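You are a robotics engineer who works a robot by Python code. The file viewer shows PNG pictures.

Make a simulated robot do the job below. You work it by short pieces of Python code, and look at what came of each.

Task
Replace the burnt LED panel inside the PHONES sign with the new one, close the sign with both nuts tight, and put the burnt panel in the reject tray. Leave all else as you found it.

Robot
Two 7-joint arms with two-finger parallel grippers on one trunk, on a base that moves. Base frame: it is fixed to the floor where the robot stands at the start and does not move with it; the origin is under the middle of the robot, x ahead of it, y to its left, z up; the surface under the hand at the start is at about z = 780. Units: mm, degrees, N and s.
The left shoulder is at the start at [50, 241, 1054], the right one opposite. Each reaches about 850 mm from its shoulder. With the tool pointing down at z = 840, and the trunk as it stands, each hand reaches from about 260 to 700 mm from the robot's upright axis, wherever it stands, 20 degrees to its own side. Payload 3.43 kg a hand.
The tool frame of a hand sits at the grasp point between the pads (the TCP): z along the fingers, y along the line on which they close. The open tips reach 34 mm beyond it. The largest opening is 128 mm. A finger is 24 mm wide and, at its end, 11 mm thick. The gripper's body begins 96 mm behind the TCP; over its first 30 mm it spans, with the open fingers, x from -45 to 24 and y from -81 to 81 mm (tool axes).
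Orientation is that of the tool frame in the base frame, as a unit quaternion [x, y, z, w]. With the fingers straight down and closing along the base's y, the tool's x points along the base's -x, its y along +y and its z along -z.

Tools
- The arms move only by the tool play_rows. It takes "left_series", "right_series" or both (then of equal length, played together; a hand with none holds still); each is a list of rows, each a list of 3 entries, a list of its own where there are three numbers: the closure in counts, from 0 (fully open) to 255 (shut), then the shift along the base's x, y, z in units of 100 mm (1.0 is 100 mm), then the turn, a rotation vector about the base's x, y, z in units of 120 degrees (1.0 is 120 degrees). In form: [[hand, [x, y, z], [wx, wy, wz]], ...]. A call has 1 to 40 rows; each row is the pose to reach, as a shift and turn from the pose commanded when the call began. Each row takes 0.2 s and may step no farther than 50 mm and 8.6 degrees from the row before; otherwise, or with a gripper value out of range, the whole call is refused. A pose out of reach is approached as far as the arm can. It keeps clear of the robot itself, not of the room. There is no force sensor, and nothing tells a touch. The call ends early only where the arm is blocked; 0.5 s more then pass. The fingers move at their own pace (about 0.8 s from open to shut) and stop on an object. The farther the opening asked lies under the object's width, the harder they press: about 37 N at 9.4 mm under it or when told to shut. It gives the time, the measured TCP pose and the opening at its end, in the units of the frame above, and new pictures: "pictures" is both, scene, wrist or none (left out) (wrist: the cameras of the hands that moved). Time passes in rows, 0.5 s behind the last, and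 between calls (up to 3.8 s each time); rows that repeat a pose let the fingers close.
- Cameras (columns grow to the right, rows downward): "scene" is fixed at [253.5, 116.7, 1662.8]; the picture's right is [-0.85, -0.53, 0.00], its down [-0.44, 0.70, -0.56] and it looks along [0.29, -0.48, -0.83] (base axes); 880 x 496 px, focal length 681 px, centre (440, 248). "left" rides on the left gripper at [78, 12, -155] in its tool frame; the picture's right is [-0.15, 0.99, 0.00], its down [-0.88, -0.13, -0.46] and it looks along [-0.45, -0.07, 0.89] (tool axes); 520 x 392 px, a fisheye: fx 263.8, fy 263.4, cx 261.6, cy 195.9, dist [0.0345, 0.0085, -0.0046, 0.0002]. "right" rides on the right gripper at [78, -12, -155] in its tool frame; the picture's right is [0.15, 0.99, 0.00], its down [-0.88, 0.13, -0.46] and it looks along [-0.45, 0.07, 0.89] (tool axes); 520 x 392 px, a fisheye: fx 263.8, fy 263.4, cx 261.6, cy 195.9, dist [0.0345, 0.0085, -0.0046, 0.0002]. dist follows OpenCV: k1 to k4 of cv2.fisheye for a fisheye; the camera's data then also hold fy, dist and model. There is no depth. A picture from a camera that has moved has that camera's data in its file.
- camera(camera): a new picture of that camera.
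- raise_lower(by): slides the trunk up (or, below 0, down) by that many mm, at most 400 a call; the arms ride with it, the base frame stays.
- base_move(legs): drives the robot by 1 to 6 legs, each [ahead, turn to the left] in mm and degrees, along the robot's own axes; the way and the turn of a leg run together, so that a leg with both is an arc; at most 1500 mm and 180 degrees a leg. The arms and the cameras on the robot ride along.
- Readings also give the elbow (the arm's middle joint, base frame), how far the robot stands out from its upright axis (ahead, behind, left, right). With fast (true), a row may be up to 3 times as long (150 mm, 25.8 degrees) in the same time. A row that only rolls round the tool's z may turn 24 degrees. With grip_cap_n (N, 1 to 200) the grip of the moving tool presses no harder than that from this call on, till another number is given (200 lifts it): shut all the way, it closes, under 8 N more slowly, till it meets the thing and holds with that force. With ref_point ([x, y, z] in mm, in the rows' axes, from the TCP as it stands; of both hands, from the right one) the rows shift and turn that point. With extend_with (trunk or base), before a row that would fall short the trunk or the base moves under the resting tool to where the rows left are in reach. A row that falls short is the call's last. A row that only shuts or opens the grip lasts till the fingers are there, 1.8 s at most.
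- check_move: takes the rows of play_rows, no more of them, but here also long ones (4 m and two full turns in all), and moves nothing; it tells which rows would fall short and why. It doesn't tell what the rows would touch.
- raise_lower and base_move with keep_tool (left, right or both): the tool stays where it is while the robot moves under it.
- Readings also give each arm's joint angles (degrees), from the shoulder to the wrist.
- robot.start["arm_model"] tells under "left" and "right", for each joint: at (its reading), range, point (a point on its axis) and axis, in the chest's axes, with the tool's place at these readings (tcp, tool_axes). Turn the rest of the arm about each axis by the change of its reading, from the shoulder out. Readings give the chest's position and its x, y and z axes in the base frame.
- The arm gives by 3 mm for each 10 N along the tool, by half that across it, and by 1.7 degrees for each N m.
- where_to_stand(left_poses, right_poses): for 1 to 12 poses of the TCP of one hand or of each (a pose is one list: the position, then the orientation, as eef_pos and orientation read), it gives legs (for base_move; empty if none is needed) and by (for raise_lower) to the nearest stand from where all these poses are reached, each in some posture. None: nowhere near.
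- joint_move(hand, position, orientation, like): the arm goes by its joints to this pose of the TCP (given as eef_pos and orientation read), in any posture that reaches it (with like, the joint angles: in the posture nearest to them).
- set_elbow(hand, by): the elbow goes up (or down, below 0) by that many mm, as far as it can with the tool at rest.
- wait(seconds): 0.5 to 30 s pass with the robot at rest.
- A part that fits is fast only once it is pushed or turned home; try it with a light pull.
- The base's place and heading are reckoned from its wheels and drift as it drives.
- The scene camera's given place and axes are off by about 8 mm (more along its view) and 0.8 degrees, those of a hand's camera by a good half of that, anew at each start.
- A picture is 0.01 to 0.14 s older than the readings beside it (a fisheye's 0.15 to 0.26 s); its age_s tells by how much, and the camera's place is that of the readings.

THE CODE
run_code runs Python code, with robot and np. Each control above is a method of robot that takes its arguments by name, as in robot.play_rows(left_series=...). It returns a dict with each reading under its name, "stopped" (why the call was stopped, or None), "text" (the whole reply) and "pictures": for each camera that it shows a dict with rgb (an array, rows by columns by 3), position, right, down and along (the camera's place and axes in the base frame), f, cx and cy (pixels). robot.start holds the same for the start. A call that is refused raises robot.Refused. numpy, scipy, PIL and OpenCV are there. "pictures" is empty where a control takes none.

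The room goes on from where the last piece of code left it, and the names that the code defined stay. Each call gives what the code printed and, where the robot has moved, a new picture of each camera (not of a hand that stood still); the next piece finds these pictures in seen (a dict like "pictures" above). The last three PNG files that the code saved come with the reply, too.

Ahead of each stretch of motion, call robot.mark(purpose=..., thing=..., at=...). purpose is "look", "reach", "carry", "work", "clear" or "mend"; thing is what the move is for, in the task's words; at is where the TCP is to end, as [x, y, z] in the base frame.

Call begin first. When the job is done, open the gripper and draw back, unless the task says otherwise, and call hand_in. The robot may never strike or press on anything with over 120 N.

Request:
begin()

```text
The code runs in /workdir/runs/start0.
time: 0.0
left_eef_pos: [441.2, -1.0, 1077.2]
left_orientation: [0.0, 1.0, 0.0, 0.0]
left_finger_gap: 128.1
left_joint angles: [120.5, 6.0, -85.0, 68.2, -63.8, 107.8, -112.2]
left_elbow: [316.9, 252.3, 1210.0]
right_eef_pos: [344.2, -336.7, 1017.4]
right_orientation: [0.001, 1.0, -0.001, 0.001]
right_finger_gap: 128.1
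right_joint angles: [121.7, 70.3, -86.9, 113.4, -65.4, 115.2, -131.1]
right_elbow: [154.8, -526.6, 1117.1]
trunk travel left (down, up): [-225.0, 176.0]
robot x, y, heading: [-0.8, 0.8, -0.2]
stands out: [486.0, 280.0, 317.0, 590.0]
chest position: [0.1, -0.2, 1052.8]
chest axes: [[1.0, 0.0, 0.0], [0.0, 1.0, 0.0], [0.0, 0.0, 1.0]]
at 0 s; pictures: scene, right, left
```

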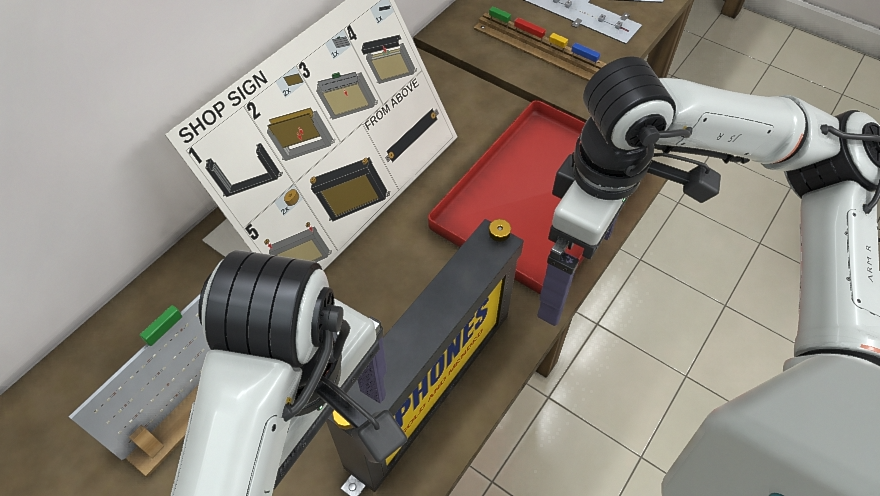

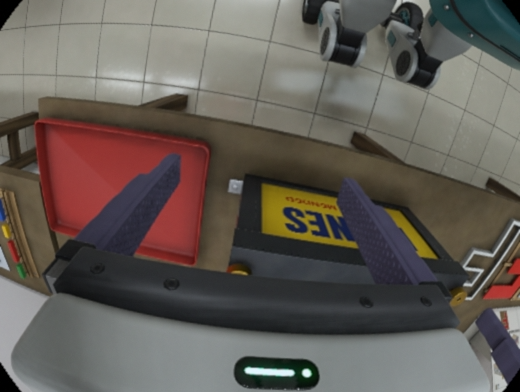

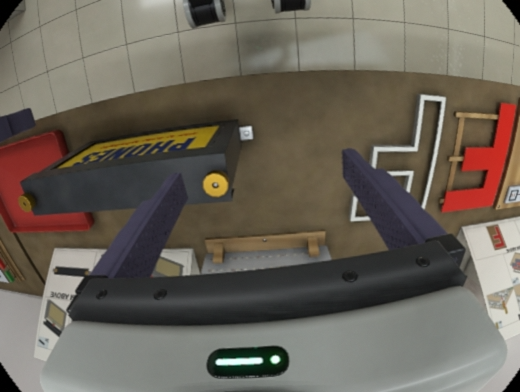

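```python
from PIL import Image
import cv2, json
print(robot.start.keys())
P=robot.start['pictures']
for k,v in P.items():
    print(k,{a:b for a,b in v.items() if a!='rgb'})
im=Image.fromarray(P['scene']['rgb'])
im.crop((160,0,470,280)).resize((1240,1120),Image.LANCZOS).save('a.png')
im.crop((300,190,560,496)).resize((1040,1224),Image.LANCZOS).save('b.png')
im.crop((50,270,250,496)).resize((1000,1130),Image.LANCZOS).save('c.png')
print(robot.start['arm_model'])
```

```text
dict_keys(['stopped', 'text', 'time', 'left_eef_pos', 'left_orientation', 'left_finger_gap', 'left_joint angles', 'left_elbow', 'right_eef_pos', 'right_orientation', 'right_finger_gap', 'right_joint angles', 'right_elbow', 'trunk travel left (down, up)', 'robot x, y, heading', 'stands out', 'chest position', 'chest axes', 'pictures', 'arm_model'])
scene {'position': array([ 253.5,  116.7, 1662.8]), 'right': array([-0.8502, -0.5265,  0.    ]), 'down': array([-0.4362,  0.7044, -0.56  ]), 'along': array([ 0.2949, -0.4761, -0.8285]), 'f': 681.4, 'cx': 440.0, 'cy': 248.0, 'age_s': 0.104}
right {'position': array([ 266.8, -347.7, 1174.1]), 'right': array([-1.460e-01,  9.893e-01,  8.000e-04]), 'down': array([0.8806, 0.1295, 0.4559]), 'along': array([ 0.4509,  0.0672, -0.89  ]), 'f': 263.8, 'cx': 261.6, 'cy': 195.9, 'fy': 263.4, 'dist': array([ 0.0345,  0.0085, -0.0046,  0.0002]), 'model': 'fisheye', 'age_s': 0.18}
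left {'position': array([ 362.4,   10.1, 1231.6]), 'right': array([ 1.462e-01,  9.892e-01, -5.000e-04]), 'down': array([ 0.8806, -0.1299,  0.4557]), 'along': array([ 0.4507, -0.067 , -0.8901]), 'f': 263.8, 'cx': 261.6, 'cy': 195.9, 'fy': 263.4, 'dist': array([ 0.0345,  0.0085, -0.0046,  0.0002]), 'model': 'fisheye', 'age_s': 0.192}
{'left': {'at': [120.45, 6.05, -84.99, 68.22, -63.8, 107.82, -112.24], 'range': [[-66.0, 170.0], [-23.0, 147.0], [-147.0, 147.0], [2.0, 144.0], [-164.0, 164.0], [-115.0, 115.0], [-172.0, 172.0]], 'point': [[50.0, 176.8, 0.0], [50.0, 241.2, 0.0], [129.7, 251.0, 46.9], [316.7, 254.0, 158.8], [366.9, 178.8, 196.6], [440.5, -0.9, 259.2], [440.5, -0.9, 204.2]], 'axis': [[0.0, -1.0, 0.0], [-0.5069, 0.0, 0.862], [-0.8572, -0.1054, -0.504], [0.5129, -0.0869, -0.8541], [-0.361, 0.8808, -0.3064], [0.9253, 0.3792, 0.0], [-0.0002, 0.0003, 1.0]], 'slides': [False, False, False, False, False, False, False], 'tcp': [440.6, -1.0, 23.2], 'tool_axes': [[-1.0, -0.0008, -0.0002], [-0.0008, 1.0, -0.0003], [0.0002, -0.0003, -1.0]]}, 'right': {'at': [121.73, 70.34, -86.95, 113.4, -65.39, 115.16, -131.05], 'range': [[-66.0, 170.0], [-23.0, 147.0], [-147.0, 147.0], [2.0, 144.0], [-164.0, 164.0], [-115.0, 115.0], [-172.0, 172.0]], 'point': [[50.0, -176.7, 0.0], [50.0, -241.1, 0.0], [76.6, -328.7, 16.5], [154.1, -526.4, 65.7], [222.6, -475.5, 114.0], [343.9, -336.3, 200.8], [343.9, -336.3, 145.8]], 'axis': [[0.0, -1.0, 0.0], [0.526, 0.0, -0.8505], [0.2862, -0.9417, 0.177], [-0.5679, -0.0179, 0.8229], [0.5946, 0.6824, 0.4252], [-0.7539, 0.657, 0.0], [0.0, 0.0, -1.0]], 'slides': [False, False, False, False, False, False, False], 'tcp': [343.9, -336.2, -35.2], 'tool_axes': [[-1.0, 0.0003, 0.0], [0.0003, 1.0, 0.0], [0.0, 0.0, -1.0]]}}
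at 0 s; pictures: a.png, b.png, c.png
```

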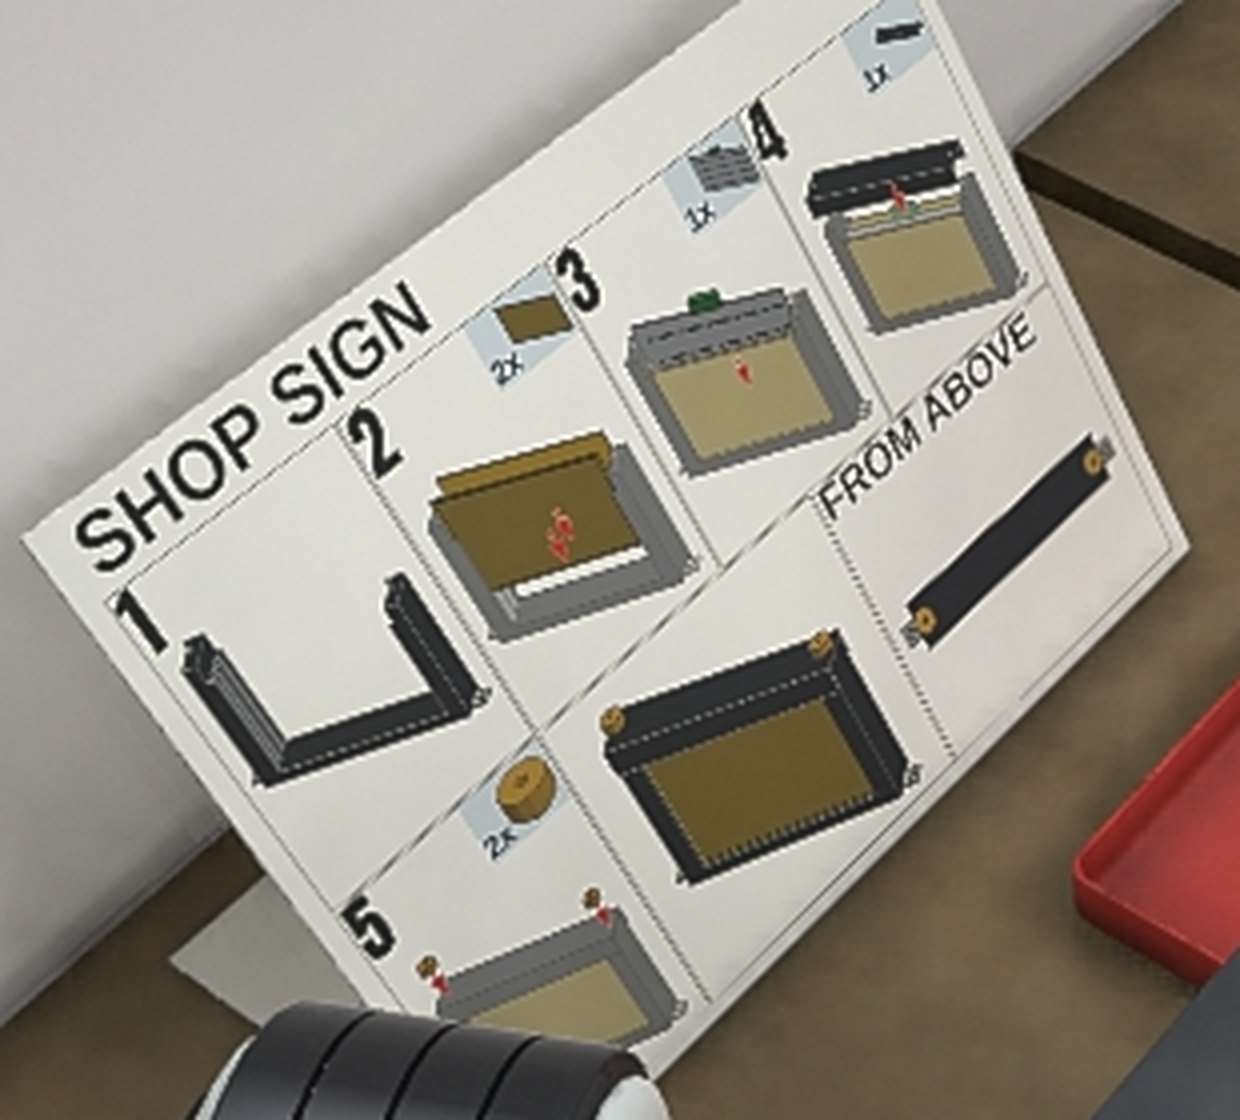

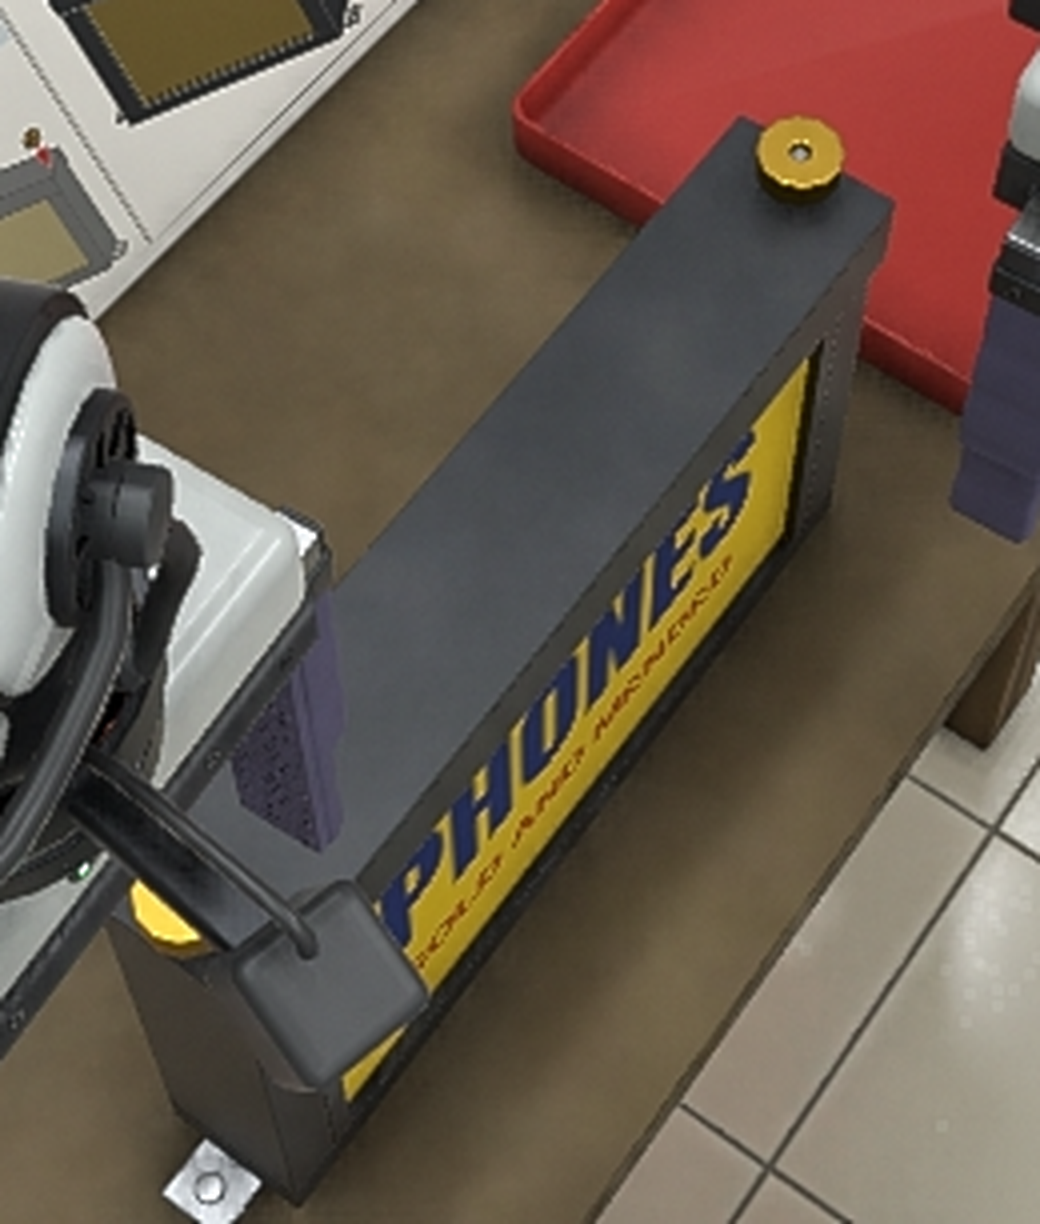

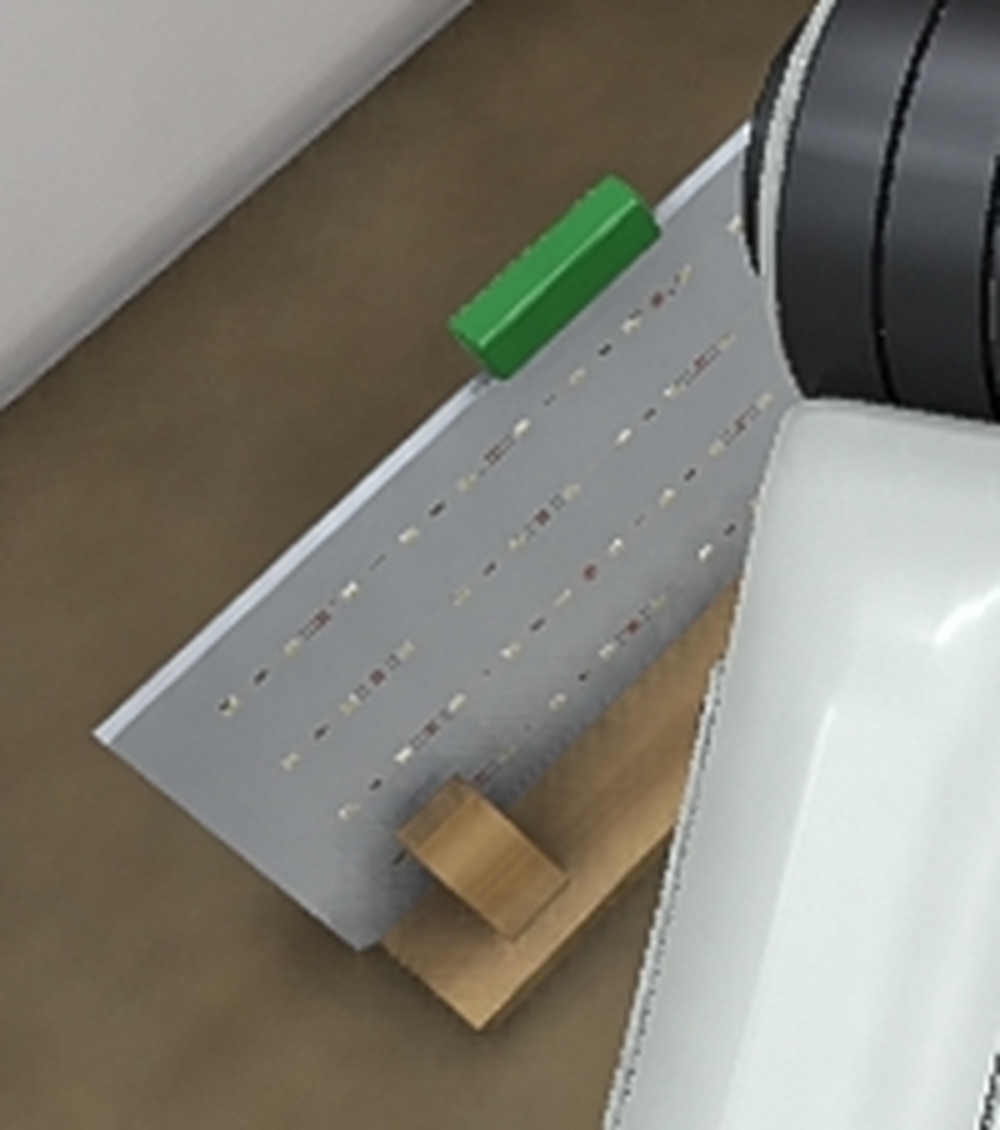

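```python
from scipy.spatial.transform import Rotation as Rot
def ray(c,u,v):
    if c.get('model')=='fisheye':
        K=np.array([[c['f'],0,c['cx']],[0,c['fy'],c['cy']],[0,0,1]])
        xd=(u-c['cx'])/c['f']; yd=(v-c['cy'])/c['fy']
        td=np.hypot(xd,yd); k=c['dist']; t=td
        for i in range(20):
            f=t*(1+k[0]*t**2+k[1]*t**4+k[2]*t**6+k[3]*t**8)-td
            t-=f/(1+3*k[0]*t**2+5*k[1]*t**4+7*k[2]*t**6+9*k[3]*t**8)
        s=np.sin(t)/max(td,1e-9)
        d=np.array([xd*s,yd*s,np.cos(t)])
    else:
        d=np.array([(u-c['cx'])/c['f'],(v-c['cy'])/c['f'],1.0])
    w=d[0]*np.array(c['right'])+d[1]*np.array(c['down'])+d[2]*np.array(c['along'])
    return np.array(c['position'],float),w/np.linalg.norm(w)
def proj(c,p):
    d=np.array(p,float)-c['position']
    x,y,z=d@c['right'],d@c['down'],d@c['along']
    if c.get('model')=='fisheye':
        r=np.hypot(x,y); t=np.arctan2(r,z); k=c['dist']
        td=t*(1+k[0]*t**2+k[1]*t**4+k[2]*t**6+k[3]*t**8)
        return np.array([c['cx']+c['f']*td*x/max(r,1e-9),c['cy']+c['fy']*td*y/max(r,1e-9)])
    return np.array([c['cx']+c['f']*x/z,c['cy']+c['f']*y/z])
def onz(c,u,v,z):
    o,d=ray(c,u,v); return o+d*(z-o[2])/d[2]
def tri(obs):
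    A=np.zeros((3,3));b=np.zeros(3);R=[]
    for c,u,v in obs:
        o,d=ray(c,u,v);M=np.eye(3)-np.outer(d,d);A+=M;b+=M@o;R.append((o,M))
    p=np.linalg.solve(A,b)
    return p,[round(float(np.linalg.norm(M@(p-o))),1) for o,M in R]
def crop(c,box,s,name,grid=0):
    im=Image.fromarray(c['rgb']).crop(box)
    im=im.resize((int(im.width*s),int(im.height*s)),Image.BICUBIC)
    if grid:
        from PIL import ImageDraw
        d=ImageDraw.Draw(im)
        for x in range((box[0]//grid+1)*grid,box[2],grid):
            X=(x-box[0]+.5)*s; d.line([(X,0),(X,8)],fill=(0,255,0)); d.text((X+2,8),str(x),fill=(0,255,0))
            for y in range((box[1]//grid+1)*grid,box[3],grid):
                Y=(y-box[1]+.5)*s; d.point([(X,Y),(X+1,Y),(X-1,Y),(X,Y+1),(X,Y-1)],fill=(0,255,0))
        for y in range((box[1]//grid+1)*grid,box[3],grid):
            Y=(y-box[1]+.5)*s; d.line([(0,Y),(8,Y)],fill=(0,255,0)); d.text((10,Y-5),str(y),fill=(0,255,0))
    im.save(name)
P0=P
crop(P['left'],(0,80,340,300),4,'a.png',20)
crop(P['right'],(0,80,520,340),2.7,'b.png',20)
crop(P['left'],(300,60,520,330),4,'c.png',20)
```

```text
at 0 s; pictures: a.png, b.png, c.png
```

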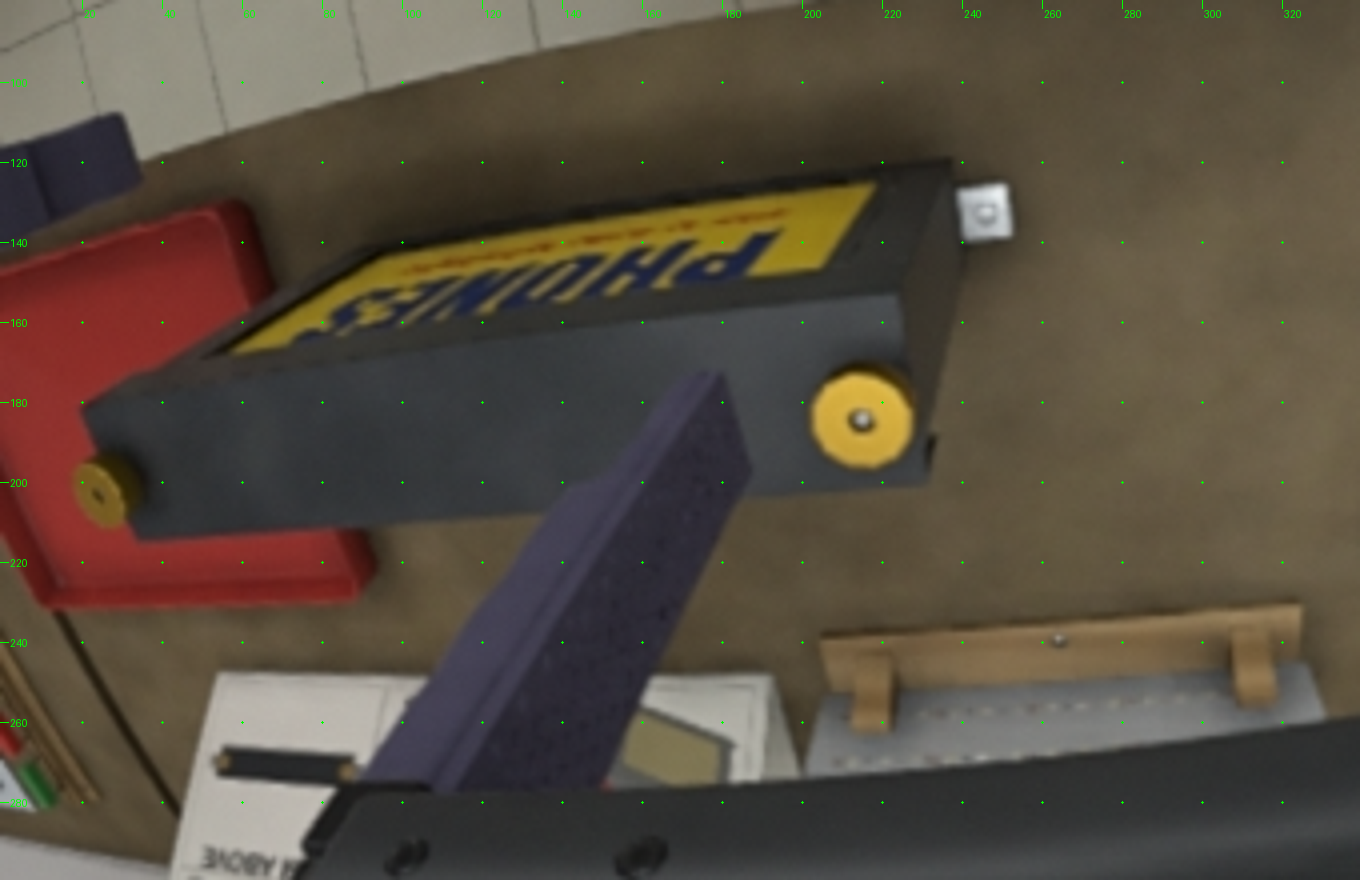

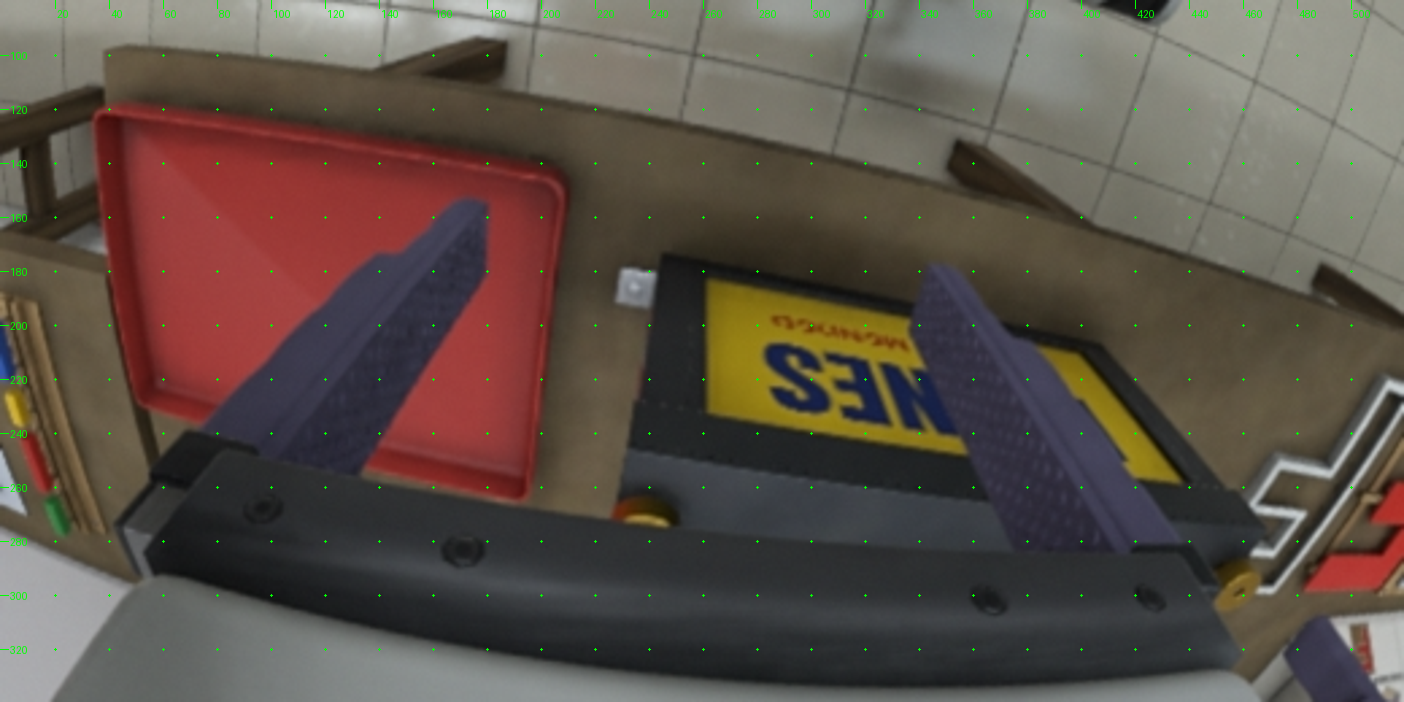

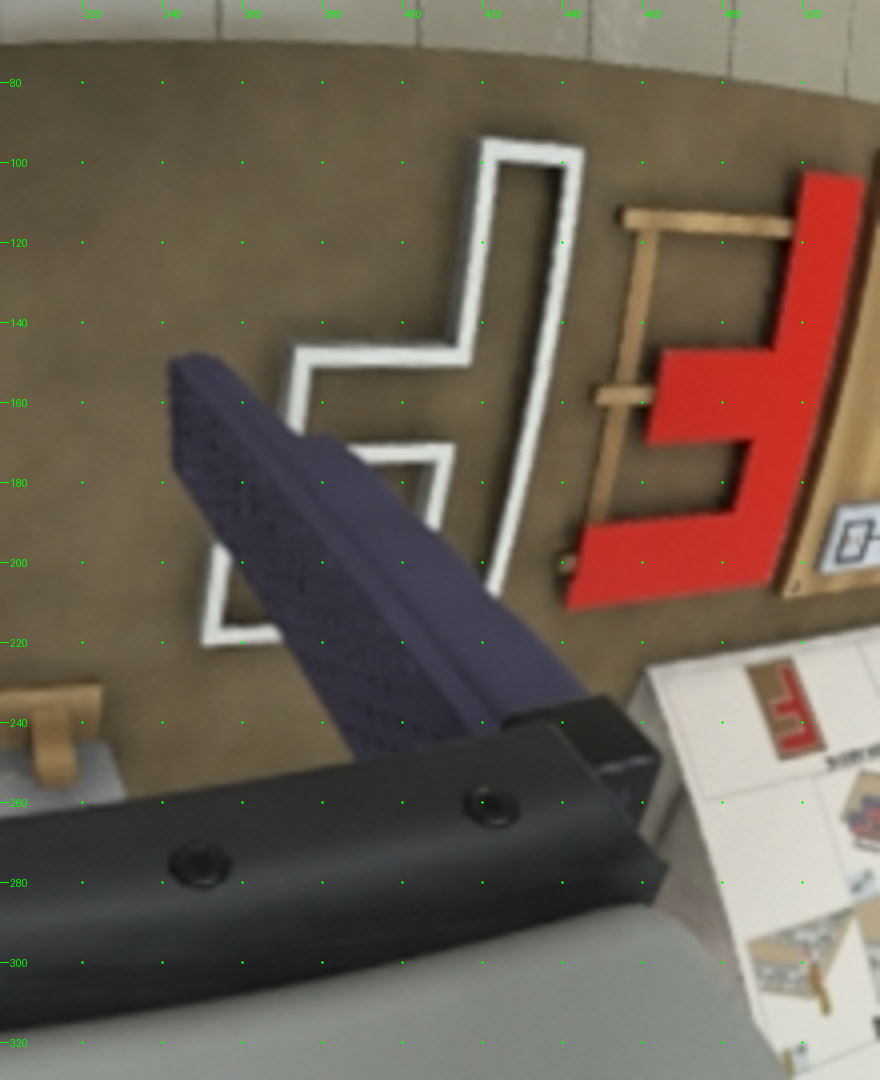

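```python
crop(P['scene'],(460,200,560,320),10,'a.png',10)
crop(P['scene'],(310,390,430,496),10,'b.png',10)
crop(P['scene'],(55,280,225,490),6,'c.png',10)
```

```text
at 0 s; pictures: a.png, b.png, c.png
```

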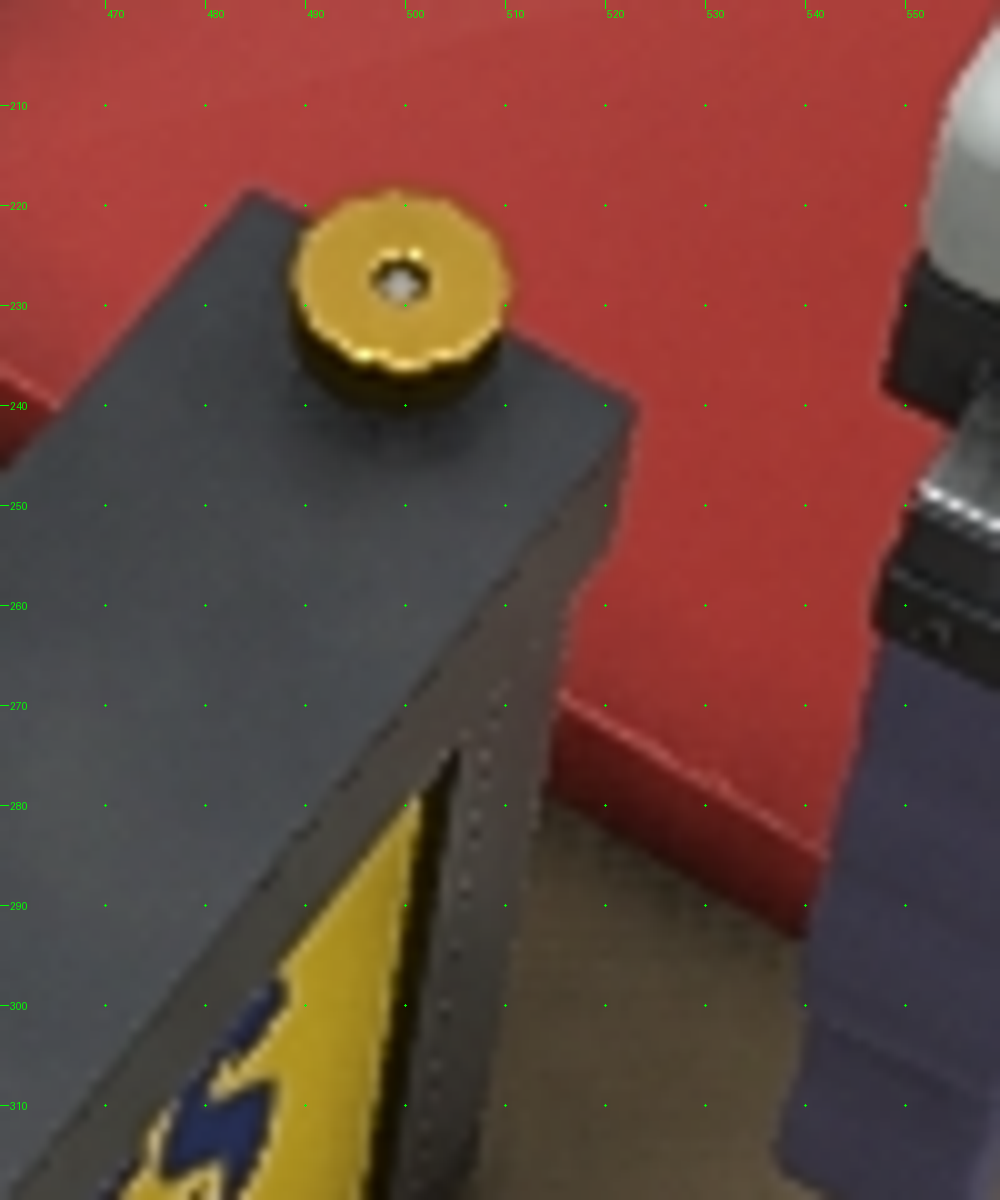

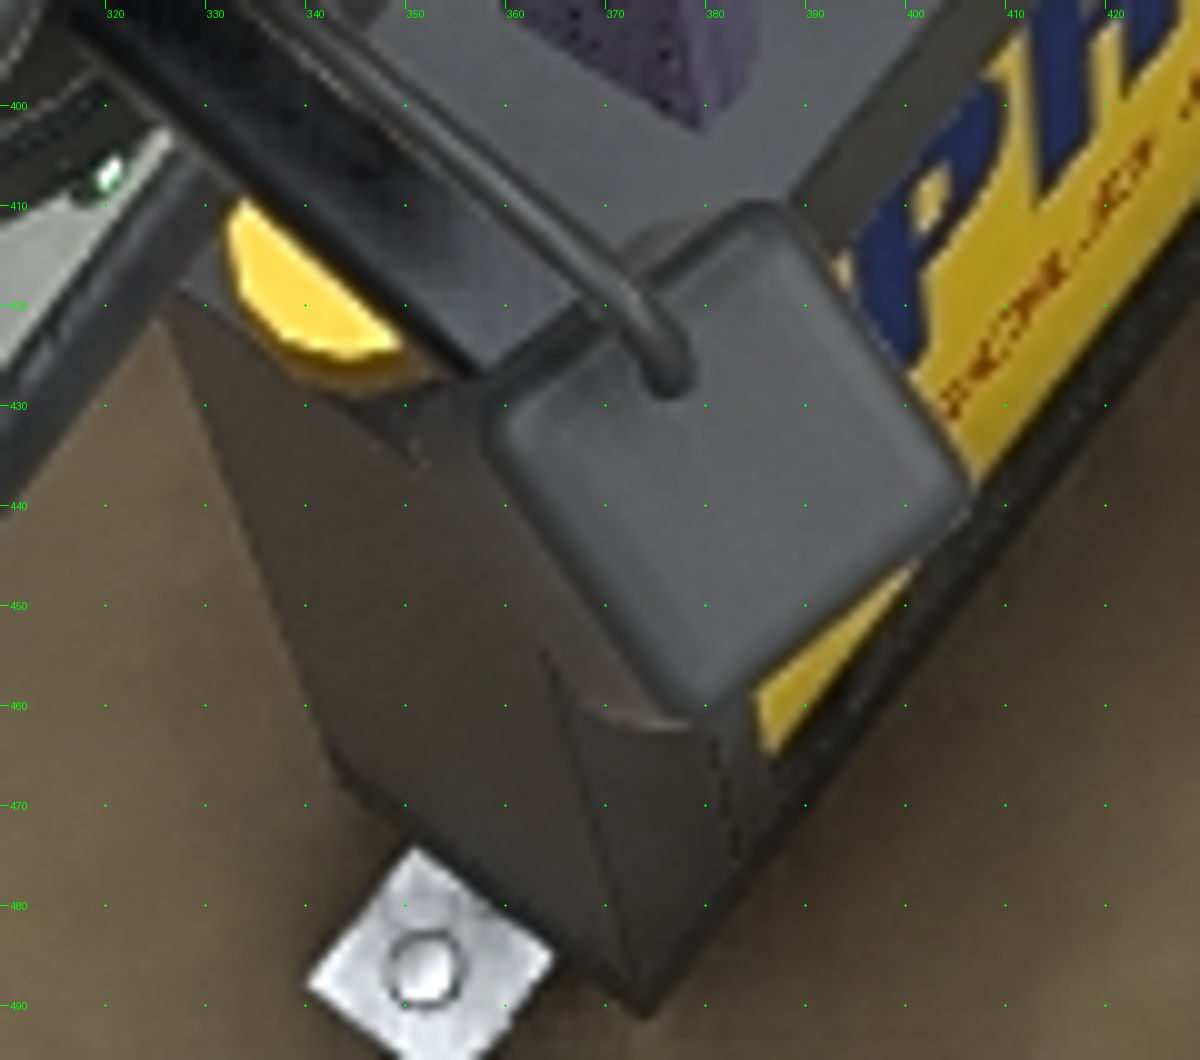

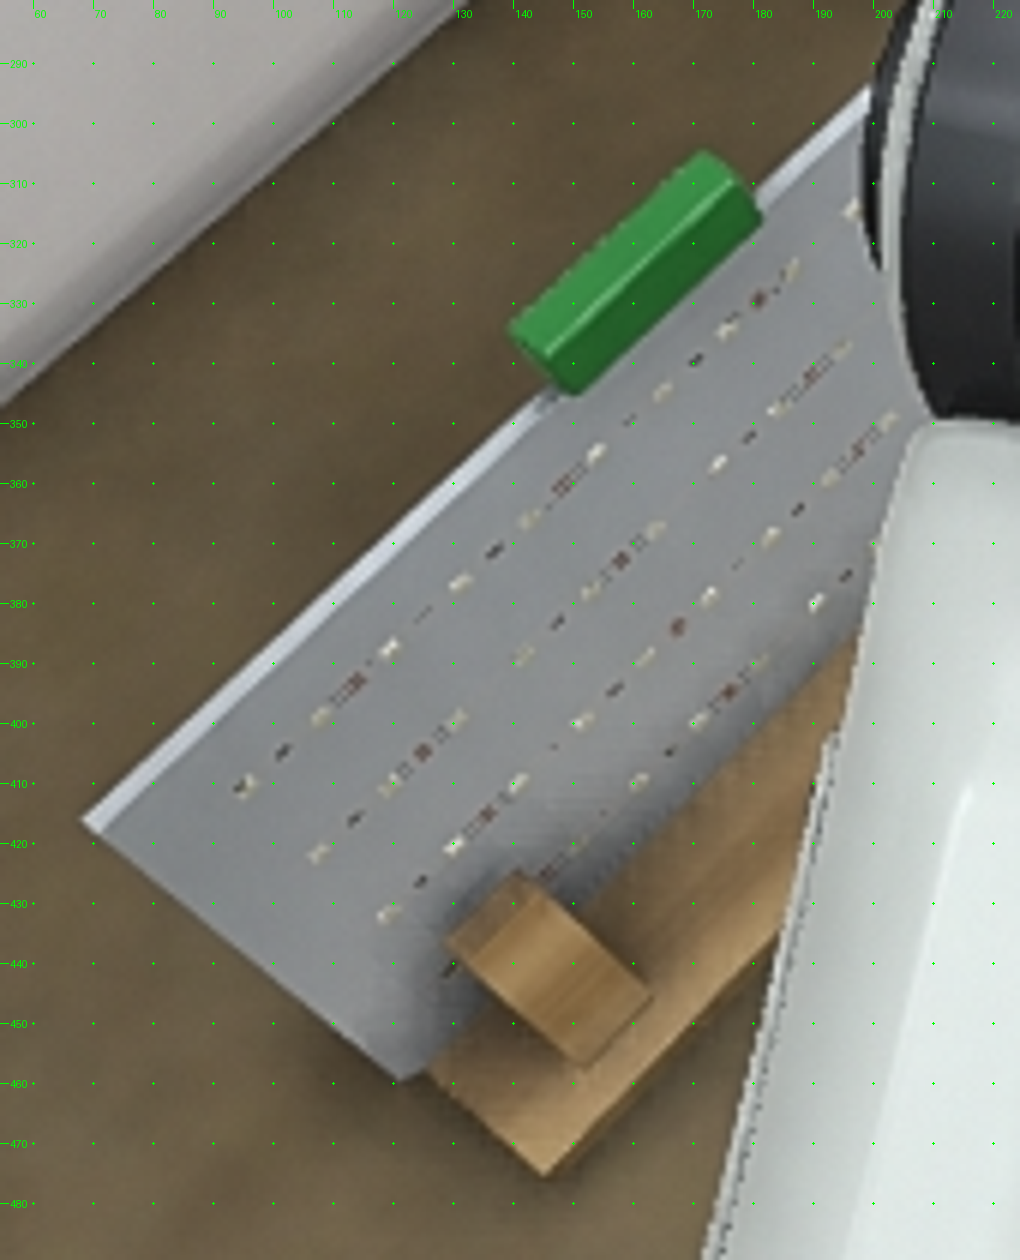

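```python
S,L,R=P['scene'],P['left'],P['right']
np.set_printoptions(precision=1,suppress=True)
print('nutR',tri([(S,499.5,227.5),(L,23.7,203)]))
print('nutL',tri([(S,343,414.5),(L,215,184.2),(R,457.5,297.5)]), tri([(L,215,184.2),(R,457.5,297.5)]))
print('foot L',tri([(S,352,486.5),(L,246,132.5)]))
print('top near R corner',tri([(S,523,240),(L,20,181),(R,232,245)]))
print('top far R corner',tri([(S,484.5,218.5),(L,33,214)]))
print('bottom near L',tri([(S,374,491),(L,237,119),(R,407,206)]))
print('top near L',tri([(L,223.5,153),(R,467,272)]))
print('stand corner',tri([(S,145,475),(L,324.5,230.5)]))
print('panel bottom corner',tri([(S,121,459.5),(L,326.5,245.5)]))
for z in (950,960,970):
    print(z,[onz(L,*p,z) for p in [(215,184.2),(23.7,203),(223.5,153),(231.5,200),(20,181),(33,214)]])
print('tray',[onz(R,*p,805) for p in [(36,120),(209,142),(194,263),(50,229)]])
print('tray S',[onz(S,*p,805) for p in [(428,217),(537,99)]])
print('board',[onz(L,*p,780) for p in [(54,248),(192,248)]], onz(S,457,136,780))
print('F', [onz(L,*p,800) for p in [(350,220),(373,146),(420,94),(445,96)]])
print('edge',[onz(L,*p,780) for p in [(100,103),(320,69),(440,75)]])
print('stand',[onz(L,*p,790) for p in [(205,239),(324.5,230.5),(264,239.5)]])
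```

```text
nutR (array([ 445.4, -329.6,  996.1]), [0.2, 0.2])
nutL (array([470.4, -49.8, 986.7]), [5.9, 5.9, 4.6]) (array([468.3, -54.5, 989.8]), [3.5, 3.5])
foot L (array([495.7, -42.7, 660.1]), [4.5, 4.5])
top near R corner (array([ 421.3, -349.8,  971.2]), [4.5, 1.6, 5.4])
top far R corner (array([ 471.2, -341.8,  981.2]), [1.1, 1.1])
bottom near L (array([444.2, -39.6, 776.1]), [6.2, 7.3, 5.0])
top near L (array([441.1, -42.1, 971.1]), [2.1, 2.1])
stand corner (array([728.9, 104.7, 729.7]), [0.5, 0.5])
panel bottom corner (array([766.5, 106.9, 739.9]), [0.4, 0.4])
950 [array([481.5, -63.4, 950. ]), array([ 461.4, -395.9,  950. ]), array([445.2, -45.5, 950. ]), array([505.2, -48.1, 950. ]), array([ 424.3, -379. ,  950. ]), array([ 483.4, -385.4,  950. ])]
960 [array([477.3, -60.8, 960. ]), array([ 457.8, -381.5,  960. ]), array([442.2, -43.5, 960. ]), array([500.1, -46. , 960. ]), array([ 422.1, -365.2,  960. ]), array([ 479.1, -371.4,  960. ])]
970 [array([473.1, -58.2, 970. ]), array([ 454.3, -367.1,  970. ]), array([439.3, -41.5, 970. ]), array([495.1, -43.9, 970. ]), array([ 419.9, -351.4,  970. ]), array([ 474.8, -357.3,  970. ])]
tray [array([ 363.5, -731.6,  805. ]), array([ 377.6, -408.4,  805. ]), array([ 613.8, -425.6,  805. ]), array([ 598.3, -755.3,  805. ])]
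tray S [array([ 605.7, -416.2,  805. ]), array([ 580.6, -739.9,  805. ])]
board [array([ 667.3, -613.1,  780. ]), array([ 697.3, -195.8,  780. ])] [ 667.5 -608.5  780. ]
F [array([660.6, 144.9, 800. ]), array([511. , 188.3, 800. ]), array([422., 283., 800.]), array([426.4, 339.7, 800. ])]
edge [array([ 353.8, -294.1,  780. ]), array([371.5, 106.2, 780. ]), array([388.9, 341.9, 780. ])]
stand [array([ 669.5, -155.8,  790. ]), array([684.5,  93.6, 790. ]), array([687.3, -33.1, 790. ])]
at 0 s; pictures: none, as the robot has not moved
```

```python
crop(P['right'],(130,0,520,220),3.4,'a.png',20)
crop(P['left'],(0,0,520,130),2.6,'b.png',20)
print('legs',[onz(R,*p,0) for p in [(185,96),(355,133),(489,178)]], onz(S,545,377,0))
print('wheels',[onz(R,*p,0) for p in [(340,65),(420,88)]],[onz(L,*p,0) for p in [(205,25),(290,10)]])
for z in (930,950,970):
    print(z,'grip',[onz(S,*p,z) for p in [(139,334),(171.5,304.5),(143,338),(176,308)]],'top corner',onz(S,69,417,z-20))
print('bottom',onz(S,121,459.5,790),onz(S,145,475,790), onz(L,326.5,245.5,790))
def qdown(yaw):  # yaw: rotation about base z from the start orientation
    return (Rot.from_euler('z',yaw,degrees=True)*Rot.from_quat([0,1,0,0])).as_quat()
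for y in (90,-90):
    print(robot.where_to_stand(left_poses=[[725,-35,950,*qdown(y)],[725,-35,1050,*qdown(y)],[457,-192,1160,*qdown(y)],[457,-192,960,*qdown(y)]]))
```

```text
legs [array([ 417.3, -668.4,    0. ]), array([469.8, 125.5,   0. ]), array([ 532.7, 1118.2,    0. ])] [ 398.2 -637.5    0. ]
wheels [array([180.3, -15.9,   0. ]), array([179.4, 403.3,   0. ])] [array([ 112. , -205.4,    0. ]), array([105.1, 172.3,   0. ])]
930 grip [array([755. ,  -9.3, 930. ]), array([750.8, -59.4, 930. ]), array([747.1,  -8. , 930. ]), array([742.6, -58.7, 930. ])] top corner [759.  105.2 910. ]
950 grip [array([741.4,  -5.9, 950. ]), array([737.2, -54.6, 950. ]), array([733.6,  -4.6, 950. ]), array([729.3, -53.9, 950. ])] top corner [745.6 105.5 930. ]
970 grip [array([727.7,  -2.4, 970. ]), array([723.6, -49.8, 970. ]), array([720.1,  -1.2, 970. ]), array([715.9, -49.1, 970. ])] top corner [732.2 105.8 950. ]
bottom [739.  107.1 790. ] [698.6 105.1 790. ] [725.   97.3 790. ]
{'stopped': None, 'text': 'legs: [[0.0, -45.0], [318.2, 0.0], [0.0, 45.0]]\nby: 100.0', 'legs': [[0.0, -45.0], [318.2, 0.0], [0.0, 45.0]], 'by': 100.0, 'pictures': {}}
{'stopped': None, 'text': 'legs: [[0.0, -45.0], [318.2, 0.0], [0.0, 45.0]]\nby: 100.0', 'legs': [[0.0, -45.0], [318.2, 0.0], [0.0, 45.0]], 'by': 100.0, 'pictures': {}}
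at 0 s; pictures: scene, a.png, b.png
```

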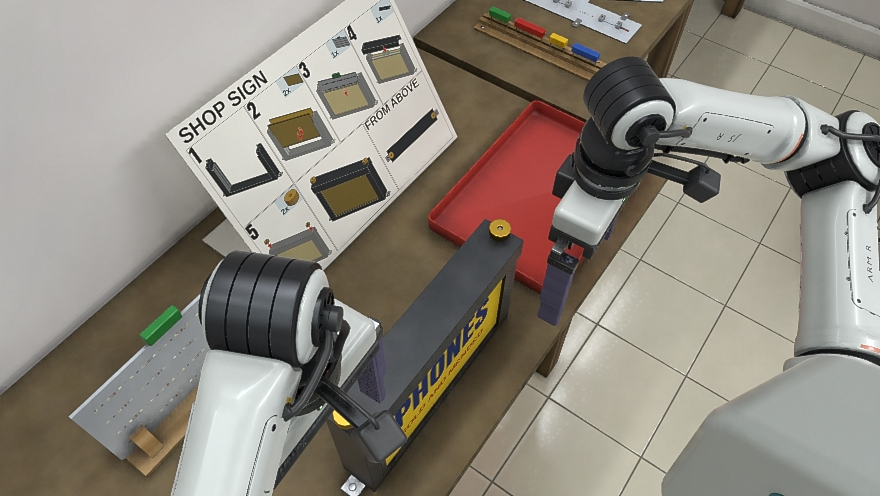

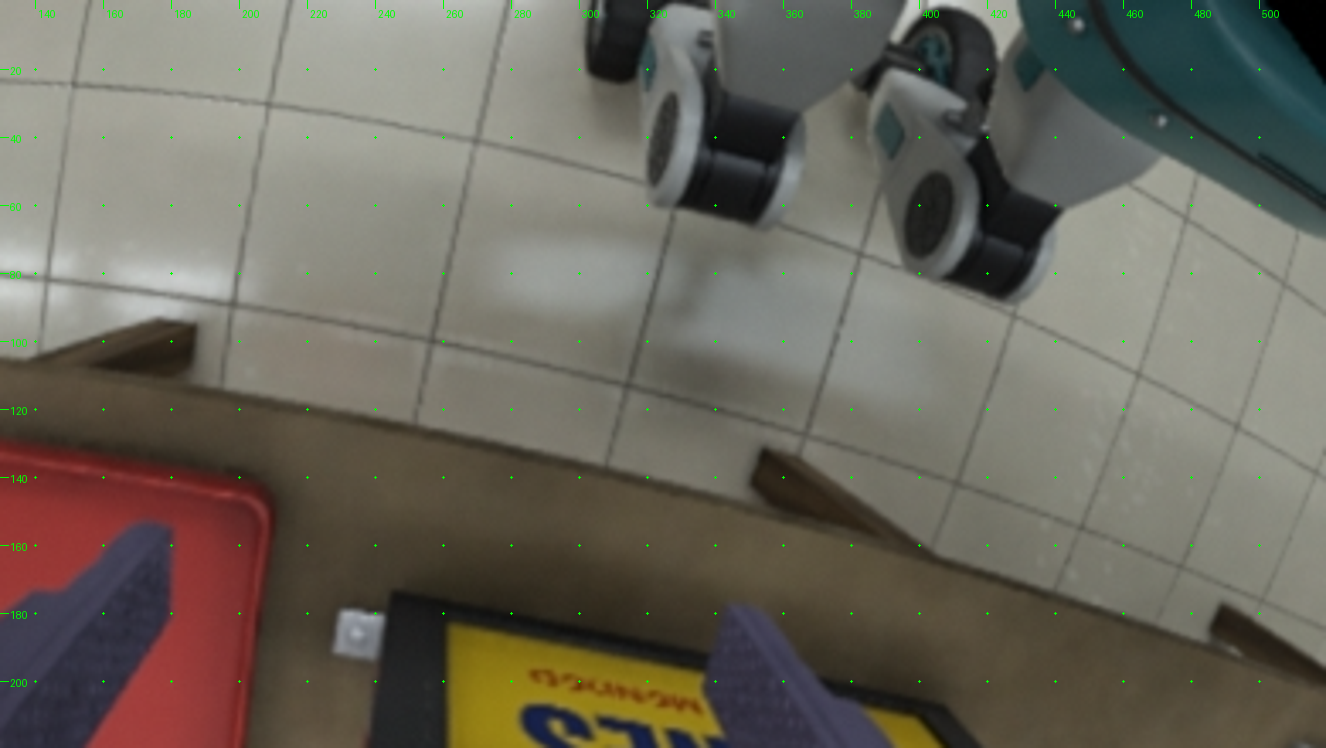

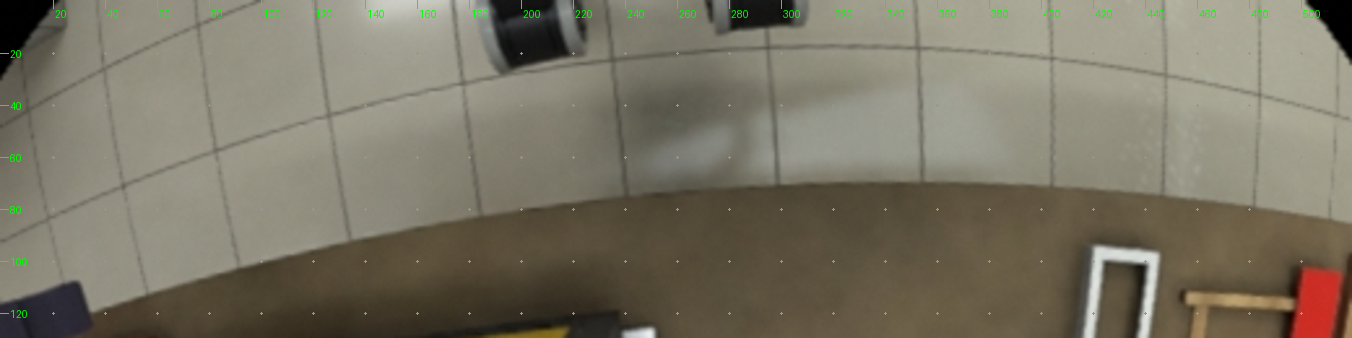

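```python
from scipy.optimize import least_squares
AM=robot.start['arm_model']
def fk(side,q,full=False):
    m=AM[side]; Rm=np.eye(3); t=np.zeros(3); pts=[]
    for i in range(7):
        a=np.array(m['axis'][i]); a=a/np.linalg.norm(a); p=np.array(m['point'][i])
        pts.append(Rm@p+t)
        Ri=Rot.from_rotvec(a*np.radians(q[i]-m['at'][i])).as_matrix()
        t=t+Rm@(p-Ri@p); Rm=Rm@Ri
    T=Rm@np.array(m['tcp'])+t; A=Rm@np.array(m['tool_axes']).T
    return (T,A,pts) if full else (T,A)
def ik(side,p,Rt,q0,chest,th=0,w=0.02):
    Rc=Rot.from_euler('z',th,degrees=True).as_matrix()
    pl=Rc.T@(np.array(p)-chest); Rl=Rc.T@Rt
    rg=np.array(AM[side]['range'])
    def f(q):
        T,A=fk(side,q)
        return np.r_[T-pl,200*Rot.from_matrix(A@Rl.T).as_rotvec(),w*(q-q0)[:6]]
    r=least_squares(f,np.clip(q0,rg[:,0]+1,rg[:,1]-1),bounds=(rg[:,0],rg[:,1]))
    return r.x,np.linalg.norm(r.fun[:6]),Rc@fk(side,r.x,True)[2][3]+chest
def Rdown(yaw): return Rot.from_quat(qdown(yaw)).as_matrix()
for side in ('left','right'):
    print(side,[np.round(p) for p in fk(side,AM[side]['at'],True)[2]])
for (b,th,zc) in [(130,0,1180),(100,8,1180),(130,5,1180)]:
    ch=np.array([b,0,zc]); print('stand',b,th,zc)
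    for side,nm,p,yaw in [('left','nut',(470,-54,1010),0),('left','rail',(457,-192,980),-95),('left','nut put',(480,60,810),0),
        ('right','nut',(445,-330,1010),0),('right','old',(457,-192,970),85),('right','old up',(457,-192,1170),85),('right','new',(725,-30,960),85),('right','new up',(725,-30,1020),85),('right','nut put',(560,-340,810),0)]:
        q0=np.array(AM[side]['at']); q0[6]=0
        q,e,el=ik(side,p,Rdown(yaw),q0,ch,th); print(' ',side,nm,q,round(e,1),el)
for u,v in [(432,5),(445,30),(480,50),(519,66)]:
    o,d=ray(R,u,v); print([o+d*(y-o[1])/d[1] for y in (-100,0)])
for u,v in [(663,485),(710,412),(790,365)]:
    print([onz(S,u,v,z) for z in (1050,1150,1250)])
```

```text
left [array([ 50., 177.,   0.]), array([ 50., 241.,   0.]), array([130., 251.,  47.]), array([317., 254., 159.]), array([367., 179., 197.]), array([440.,  -1., 259.]), array([440.,  -1., 204.])]
right [array([  50., -177.,    0.]), array([  50., -241.,    0.]), array([  77., -329.,   16.]), array([ 154., -526.,   66.]), array([ 223., -476.,  114.]), array([ 344., -336.,  201.]), array([ 344., -336.,  146.])]
stand 130 0 1180
  left nut [104.2   4.6 -91.3 101.  -76.1  87.2 -84.1] 0.0 [ 481.3  246.3 1255.7]
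  left rail [ 115.7  -23.  -107.1   73.5  -57.4   72.   172. ] 4.9 [ 432.9  102.4 1295.2]
  left nut put [  85.    22.6 -110.5  111.8 -103.2   71.1  -87.7] 0.0 [ 471.7  343.  1147.2]
  right nut [ 110.1   81.9  -96.5  131.5  -78.9   98.1 -129.8] 0.0 [ 240.2 -545.3 1199.7]
  right old [ 110.2   53.1 -106.3  132.4  -81.    82.   172. ] 0.1 [ 371.  -477.6 1244.4]
  right old up [122.6  48.1 -82.1 115.2 -55.1 108.1 169.4] 0.0 [ 365.3 -458.7 1301.8]
  right new [ 94.7  -1.  -98.2  41.5 -80.7  88.1 137. ] 0.0 [ 488.9 -216.  1202.7]
  right new up [100.2  -2.3 -96.7  38.3 -78.1  93.7 135.4] 0.0 [ 484.5 -209.  1232.7]
  right nut put [  83.8   62.8 -106.9  102.   -97.8   68.8 -138.9] 0.0 [ 337.  -508.3 1157.3]
stand 100 8 1180
  left nut [104.4  -4.8 -92.4  87.4 -75.4  87.2 -96.4] 0.0 [ 417.2  241.8 1255.8]
  left rail [ 97.2 -23.  -90.   70.6 -83.2  83.8 170.5] 26.4 [ 408.1  145.9 1214.6]
  left nut put [  85.    12.2 -109.    98.1  -98.1   70.9 -100. ] 0.0 [ 411.7  335.  1146.6]
  right nut [ 112.1   91.6  -96.9  131.4  -80.3  101.7 -131.2] 0.0 [ 237.2 -537.8 1181.9]
  right old [101.8  64.4 -97.1 133.4 -83.9  89.1 171.7] 0.0 [ 368.6 -479.4 1208.7]
  right old up [123.5  56.2 -83.1 116.  -56.1 111.4 170.5] 0.0 [ 372.1 -454.4 1286.2]
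  right new [ 94.8   9.6 -98.3  45.2 -81.4  88.1 138.2] 0.0 [ 492.7 -220.8 1203.1]
  right new up [100.2   8.4 -97.   42.4 -79.1  93.7 136.8] 0.0 [ 488.8 -214.6 1232.6]
  right nut put [  85.6   71.8 -109.6  102.2  -96.7   67.2 -140. ] 0.0 [ 336.  -501.8 1164.6]
stand 130 5 1180
  left nut [104.5  -0.8 -91.3  96.4 -75.8  86.9 -88.3] 0.0 [ 459.7  246.3 1257. ]
  left rail [104.7 -23.  -96.3  72.5 -72.1  79.5 172. ] 16.8 [ 438.9  129.1 1248.4]
  left nut put [  84.9   16.8 -110.   107.3 -101.5   71.2  -91.7] 0.0 [ 451.9  342.  1146.5]
  right nut [ 112.3   90.9  -96.6  135.1  -78.9  101.2 -129.6] 0.0 [ 242.7 -543.7 1183.7]
  right old [ 130.7   55.1 -128.6  136.9  -76.9   71.9  172. ] 0.1 [ 373.8 -467.1 1294.7]
  right old up [126.4  54.3 -84.5 118.9 -52.8 108.7 172. ] 0.0 [ 378.5 -461.6 1298.4]
  right new [ 95.2   9.5 -97.7  53.2 -81.8  87.6 143.2] 0.0 [ 510.5 -240.4 1205.5]
  right new up [100.7   8.5 -96.1  50.8 -79.   93.2 142. ] 0.0 [ 506.6 -235.6 1235.4]
  right nut put [  85.3   71.1 -109.6  106.5  -98.8   67.5 -137.6] 0.0 [ 342.9 -511.7 1163.7]
[array([  94.6, -100. ,  772.1]), array([ 25.1,   0. , 609.8])]
[array([ 143.3, -100. ,  820. ]), array([ 93.4,   0. , 677.1])]
[array([ 174.6, -100. ,  902.6]), array([137.4,   0. , 793. ])]
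[array([ 189.8, -100. ,  968.4]), array([158.8,   0. , 885.3])]
[array([ 172.6, -124.9, 1050. ]), array([ 185.8,  -85.5, 1150. ]), array([ 199.,  -46., 1250.])]
[array([ 160., -211., 1050.]), array([ 175.3, -157.6, 1150. ]), array([ 190.5, -104.1, 1250. ])]
[array([ 109.9, -297.9, 1050. ]), array([ 133.3, -230.2, 1150. ]), array([ 156.8, -162.6, 1250. ])]
at 0 s; pictures: none, as the robot has not moved
```

```python
robot.mark(purpose="reach",thing="nuts of the PHONES sign",at=[479,-337,1147])
r=robot.raise_lower(by=130)
print(r['text'])
r=robot.base_move(legs=[[135,0]])
print(r['text'])
last=r
```

```text
time: 2.1
left_eef_pos: [440.8, -1.9, 1205.0]
left_orientation: [-0.001, 1.0, 0.0, 0.0]
left_finger_gap: 128.1
left_joint angles: [120.4, 6.1, -85.0, 68.3, -63.8, 107.8, -112.2]
left_elbow: [317.3, 254.5, 1341.9]
right_eef_pos: [343.6, -336.6, 1147.6]
right_orientation: [0.001, 1.0, -0.001, 0.001]
right_finger_gap: 128.1
right_joint angles: [121.5, 70.4, -86.7, 113.4, -65.5, 115.2, -131.1]
right_elbow: [154.9, -526.8, 1248.7]
trunk travel left (down, up): [-355.0, 46.0]
robot x, y, heading: [-0.8, 0.8, -0.2]
stands out: [486.0, 280.0, 317.0, 590.0]
chest position: [0.0, -0.1, 1184.7]
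chest axes: [[1.0, 0.0, -0.0002], [0.0, 1.0, 0.0001], [0.0002, -0.0001, 1.0]]
time: 3.3
left_eef_pos: [580.3, -3.0, 1204.6]
left_orientation: [0.002, 1.0, 0.0, -0.002]
left_finger_gap: 128.1
left_joint angles: [120.4, 6.0, -85.0, 68.1, -63.8, 107.9, -112.3]
left_elbow: [455.3, 251.4, 1340.5]
right_eef_pos: [482.7, -338.2, 1146.7]
right_orientation: [0.002, 1.0, 0.0, -0.002]
right_finger_gap: 128.1
right_joint angles: [121.5, 70.3, -86.7, 113.3, -65.4, 115.3, -131.1]
right_elbow: [290.8, -526.2, 1250.2]
trunk travel left (down, up): [-355.0, 46.0]
robot x, y, heading: [136.7, 1.3, -0.1]
stands out: [489.0, 280.0, 317.0, 589.0]
chest position: [140.3, -1.4, 1184.1]
chest axes: [[1.0, -0.0037, -0.003], [0.0037, 1.0, 0.0], [0.003, 0.0, 1.0]]
at 3 s; pictures: scene, right, left
```

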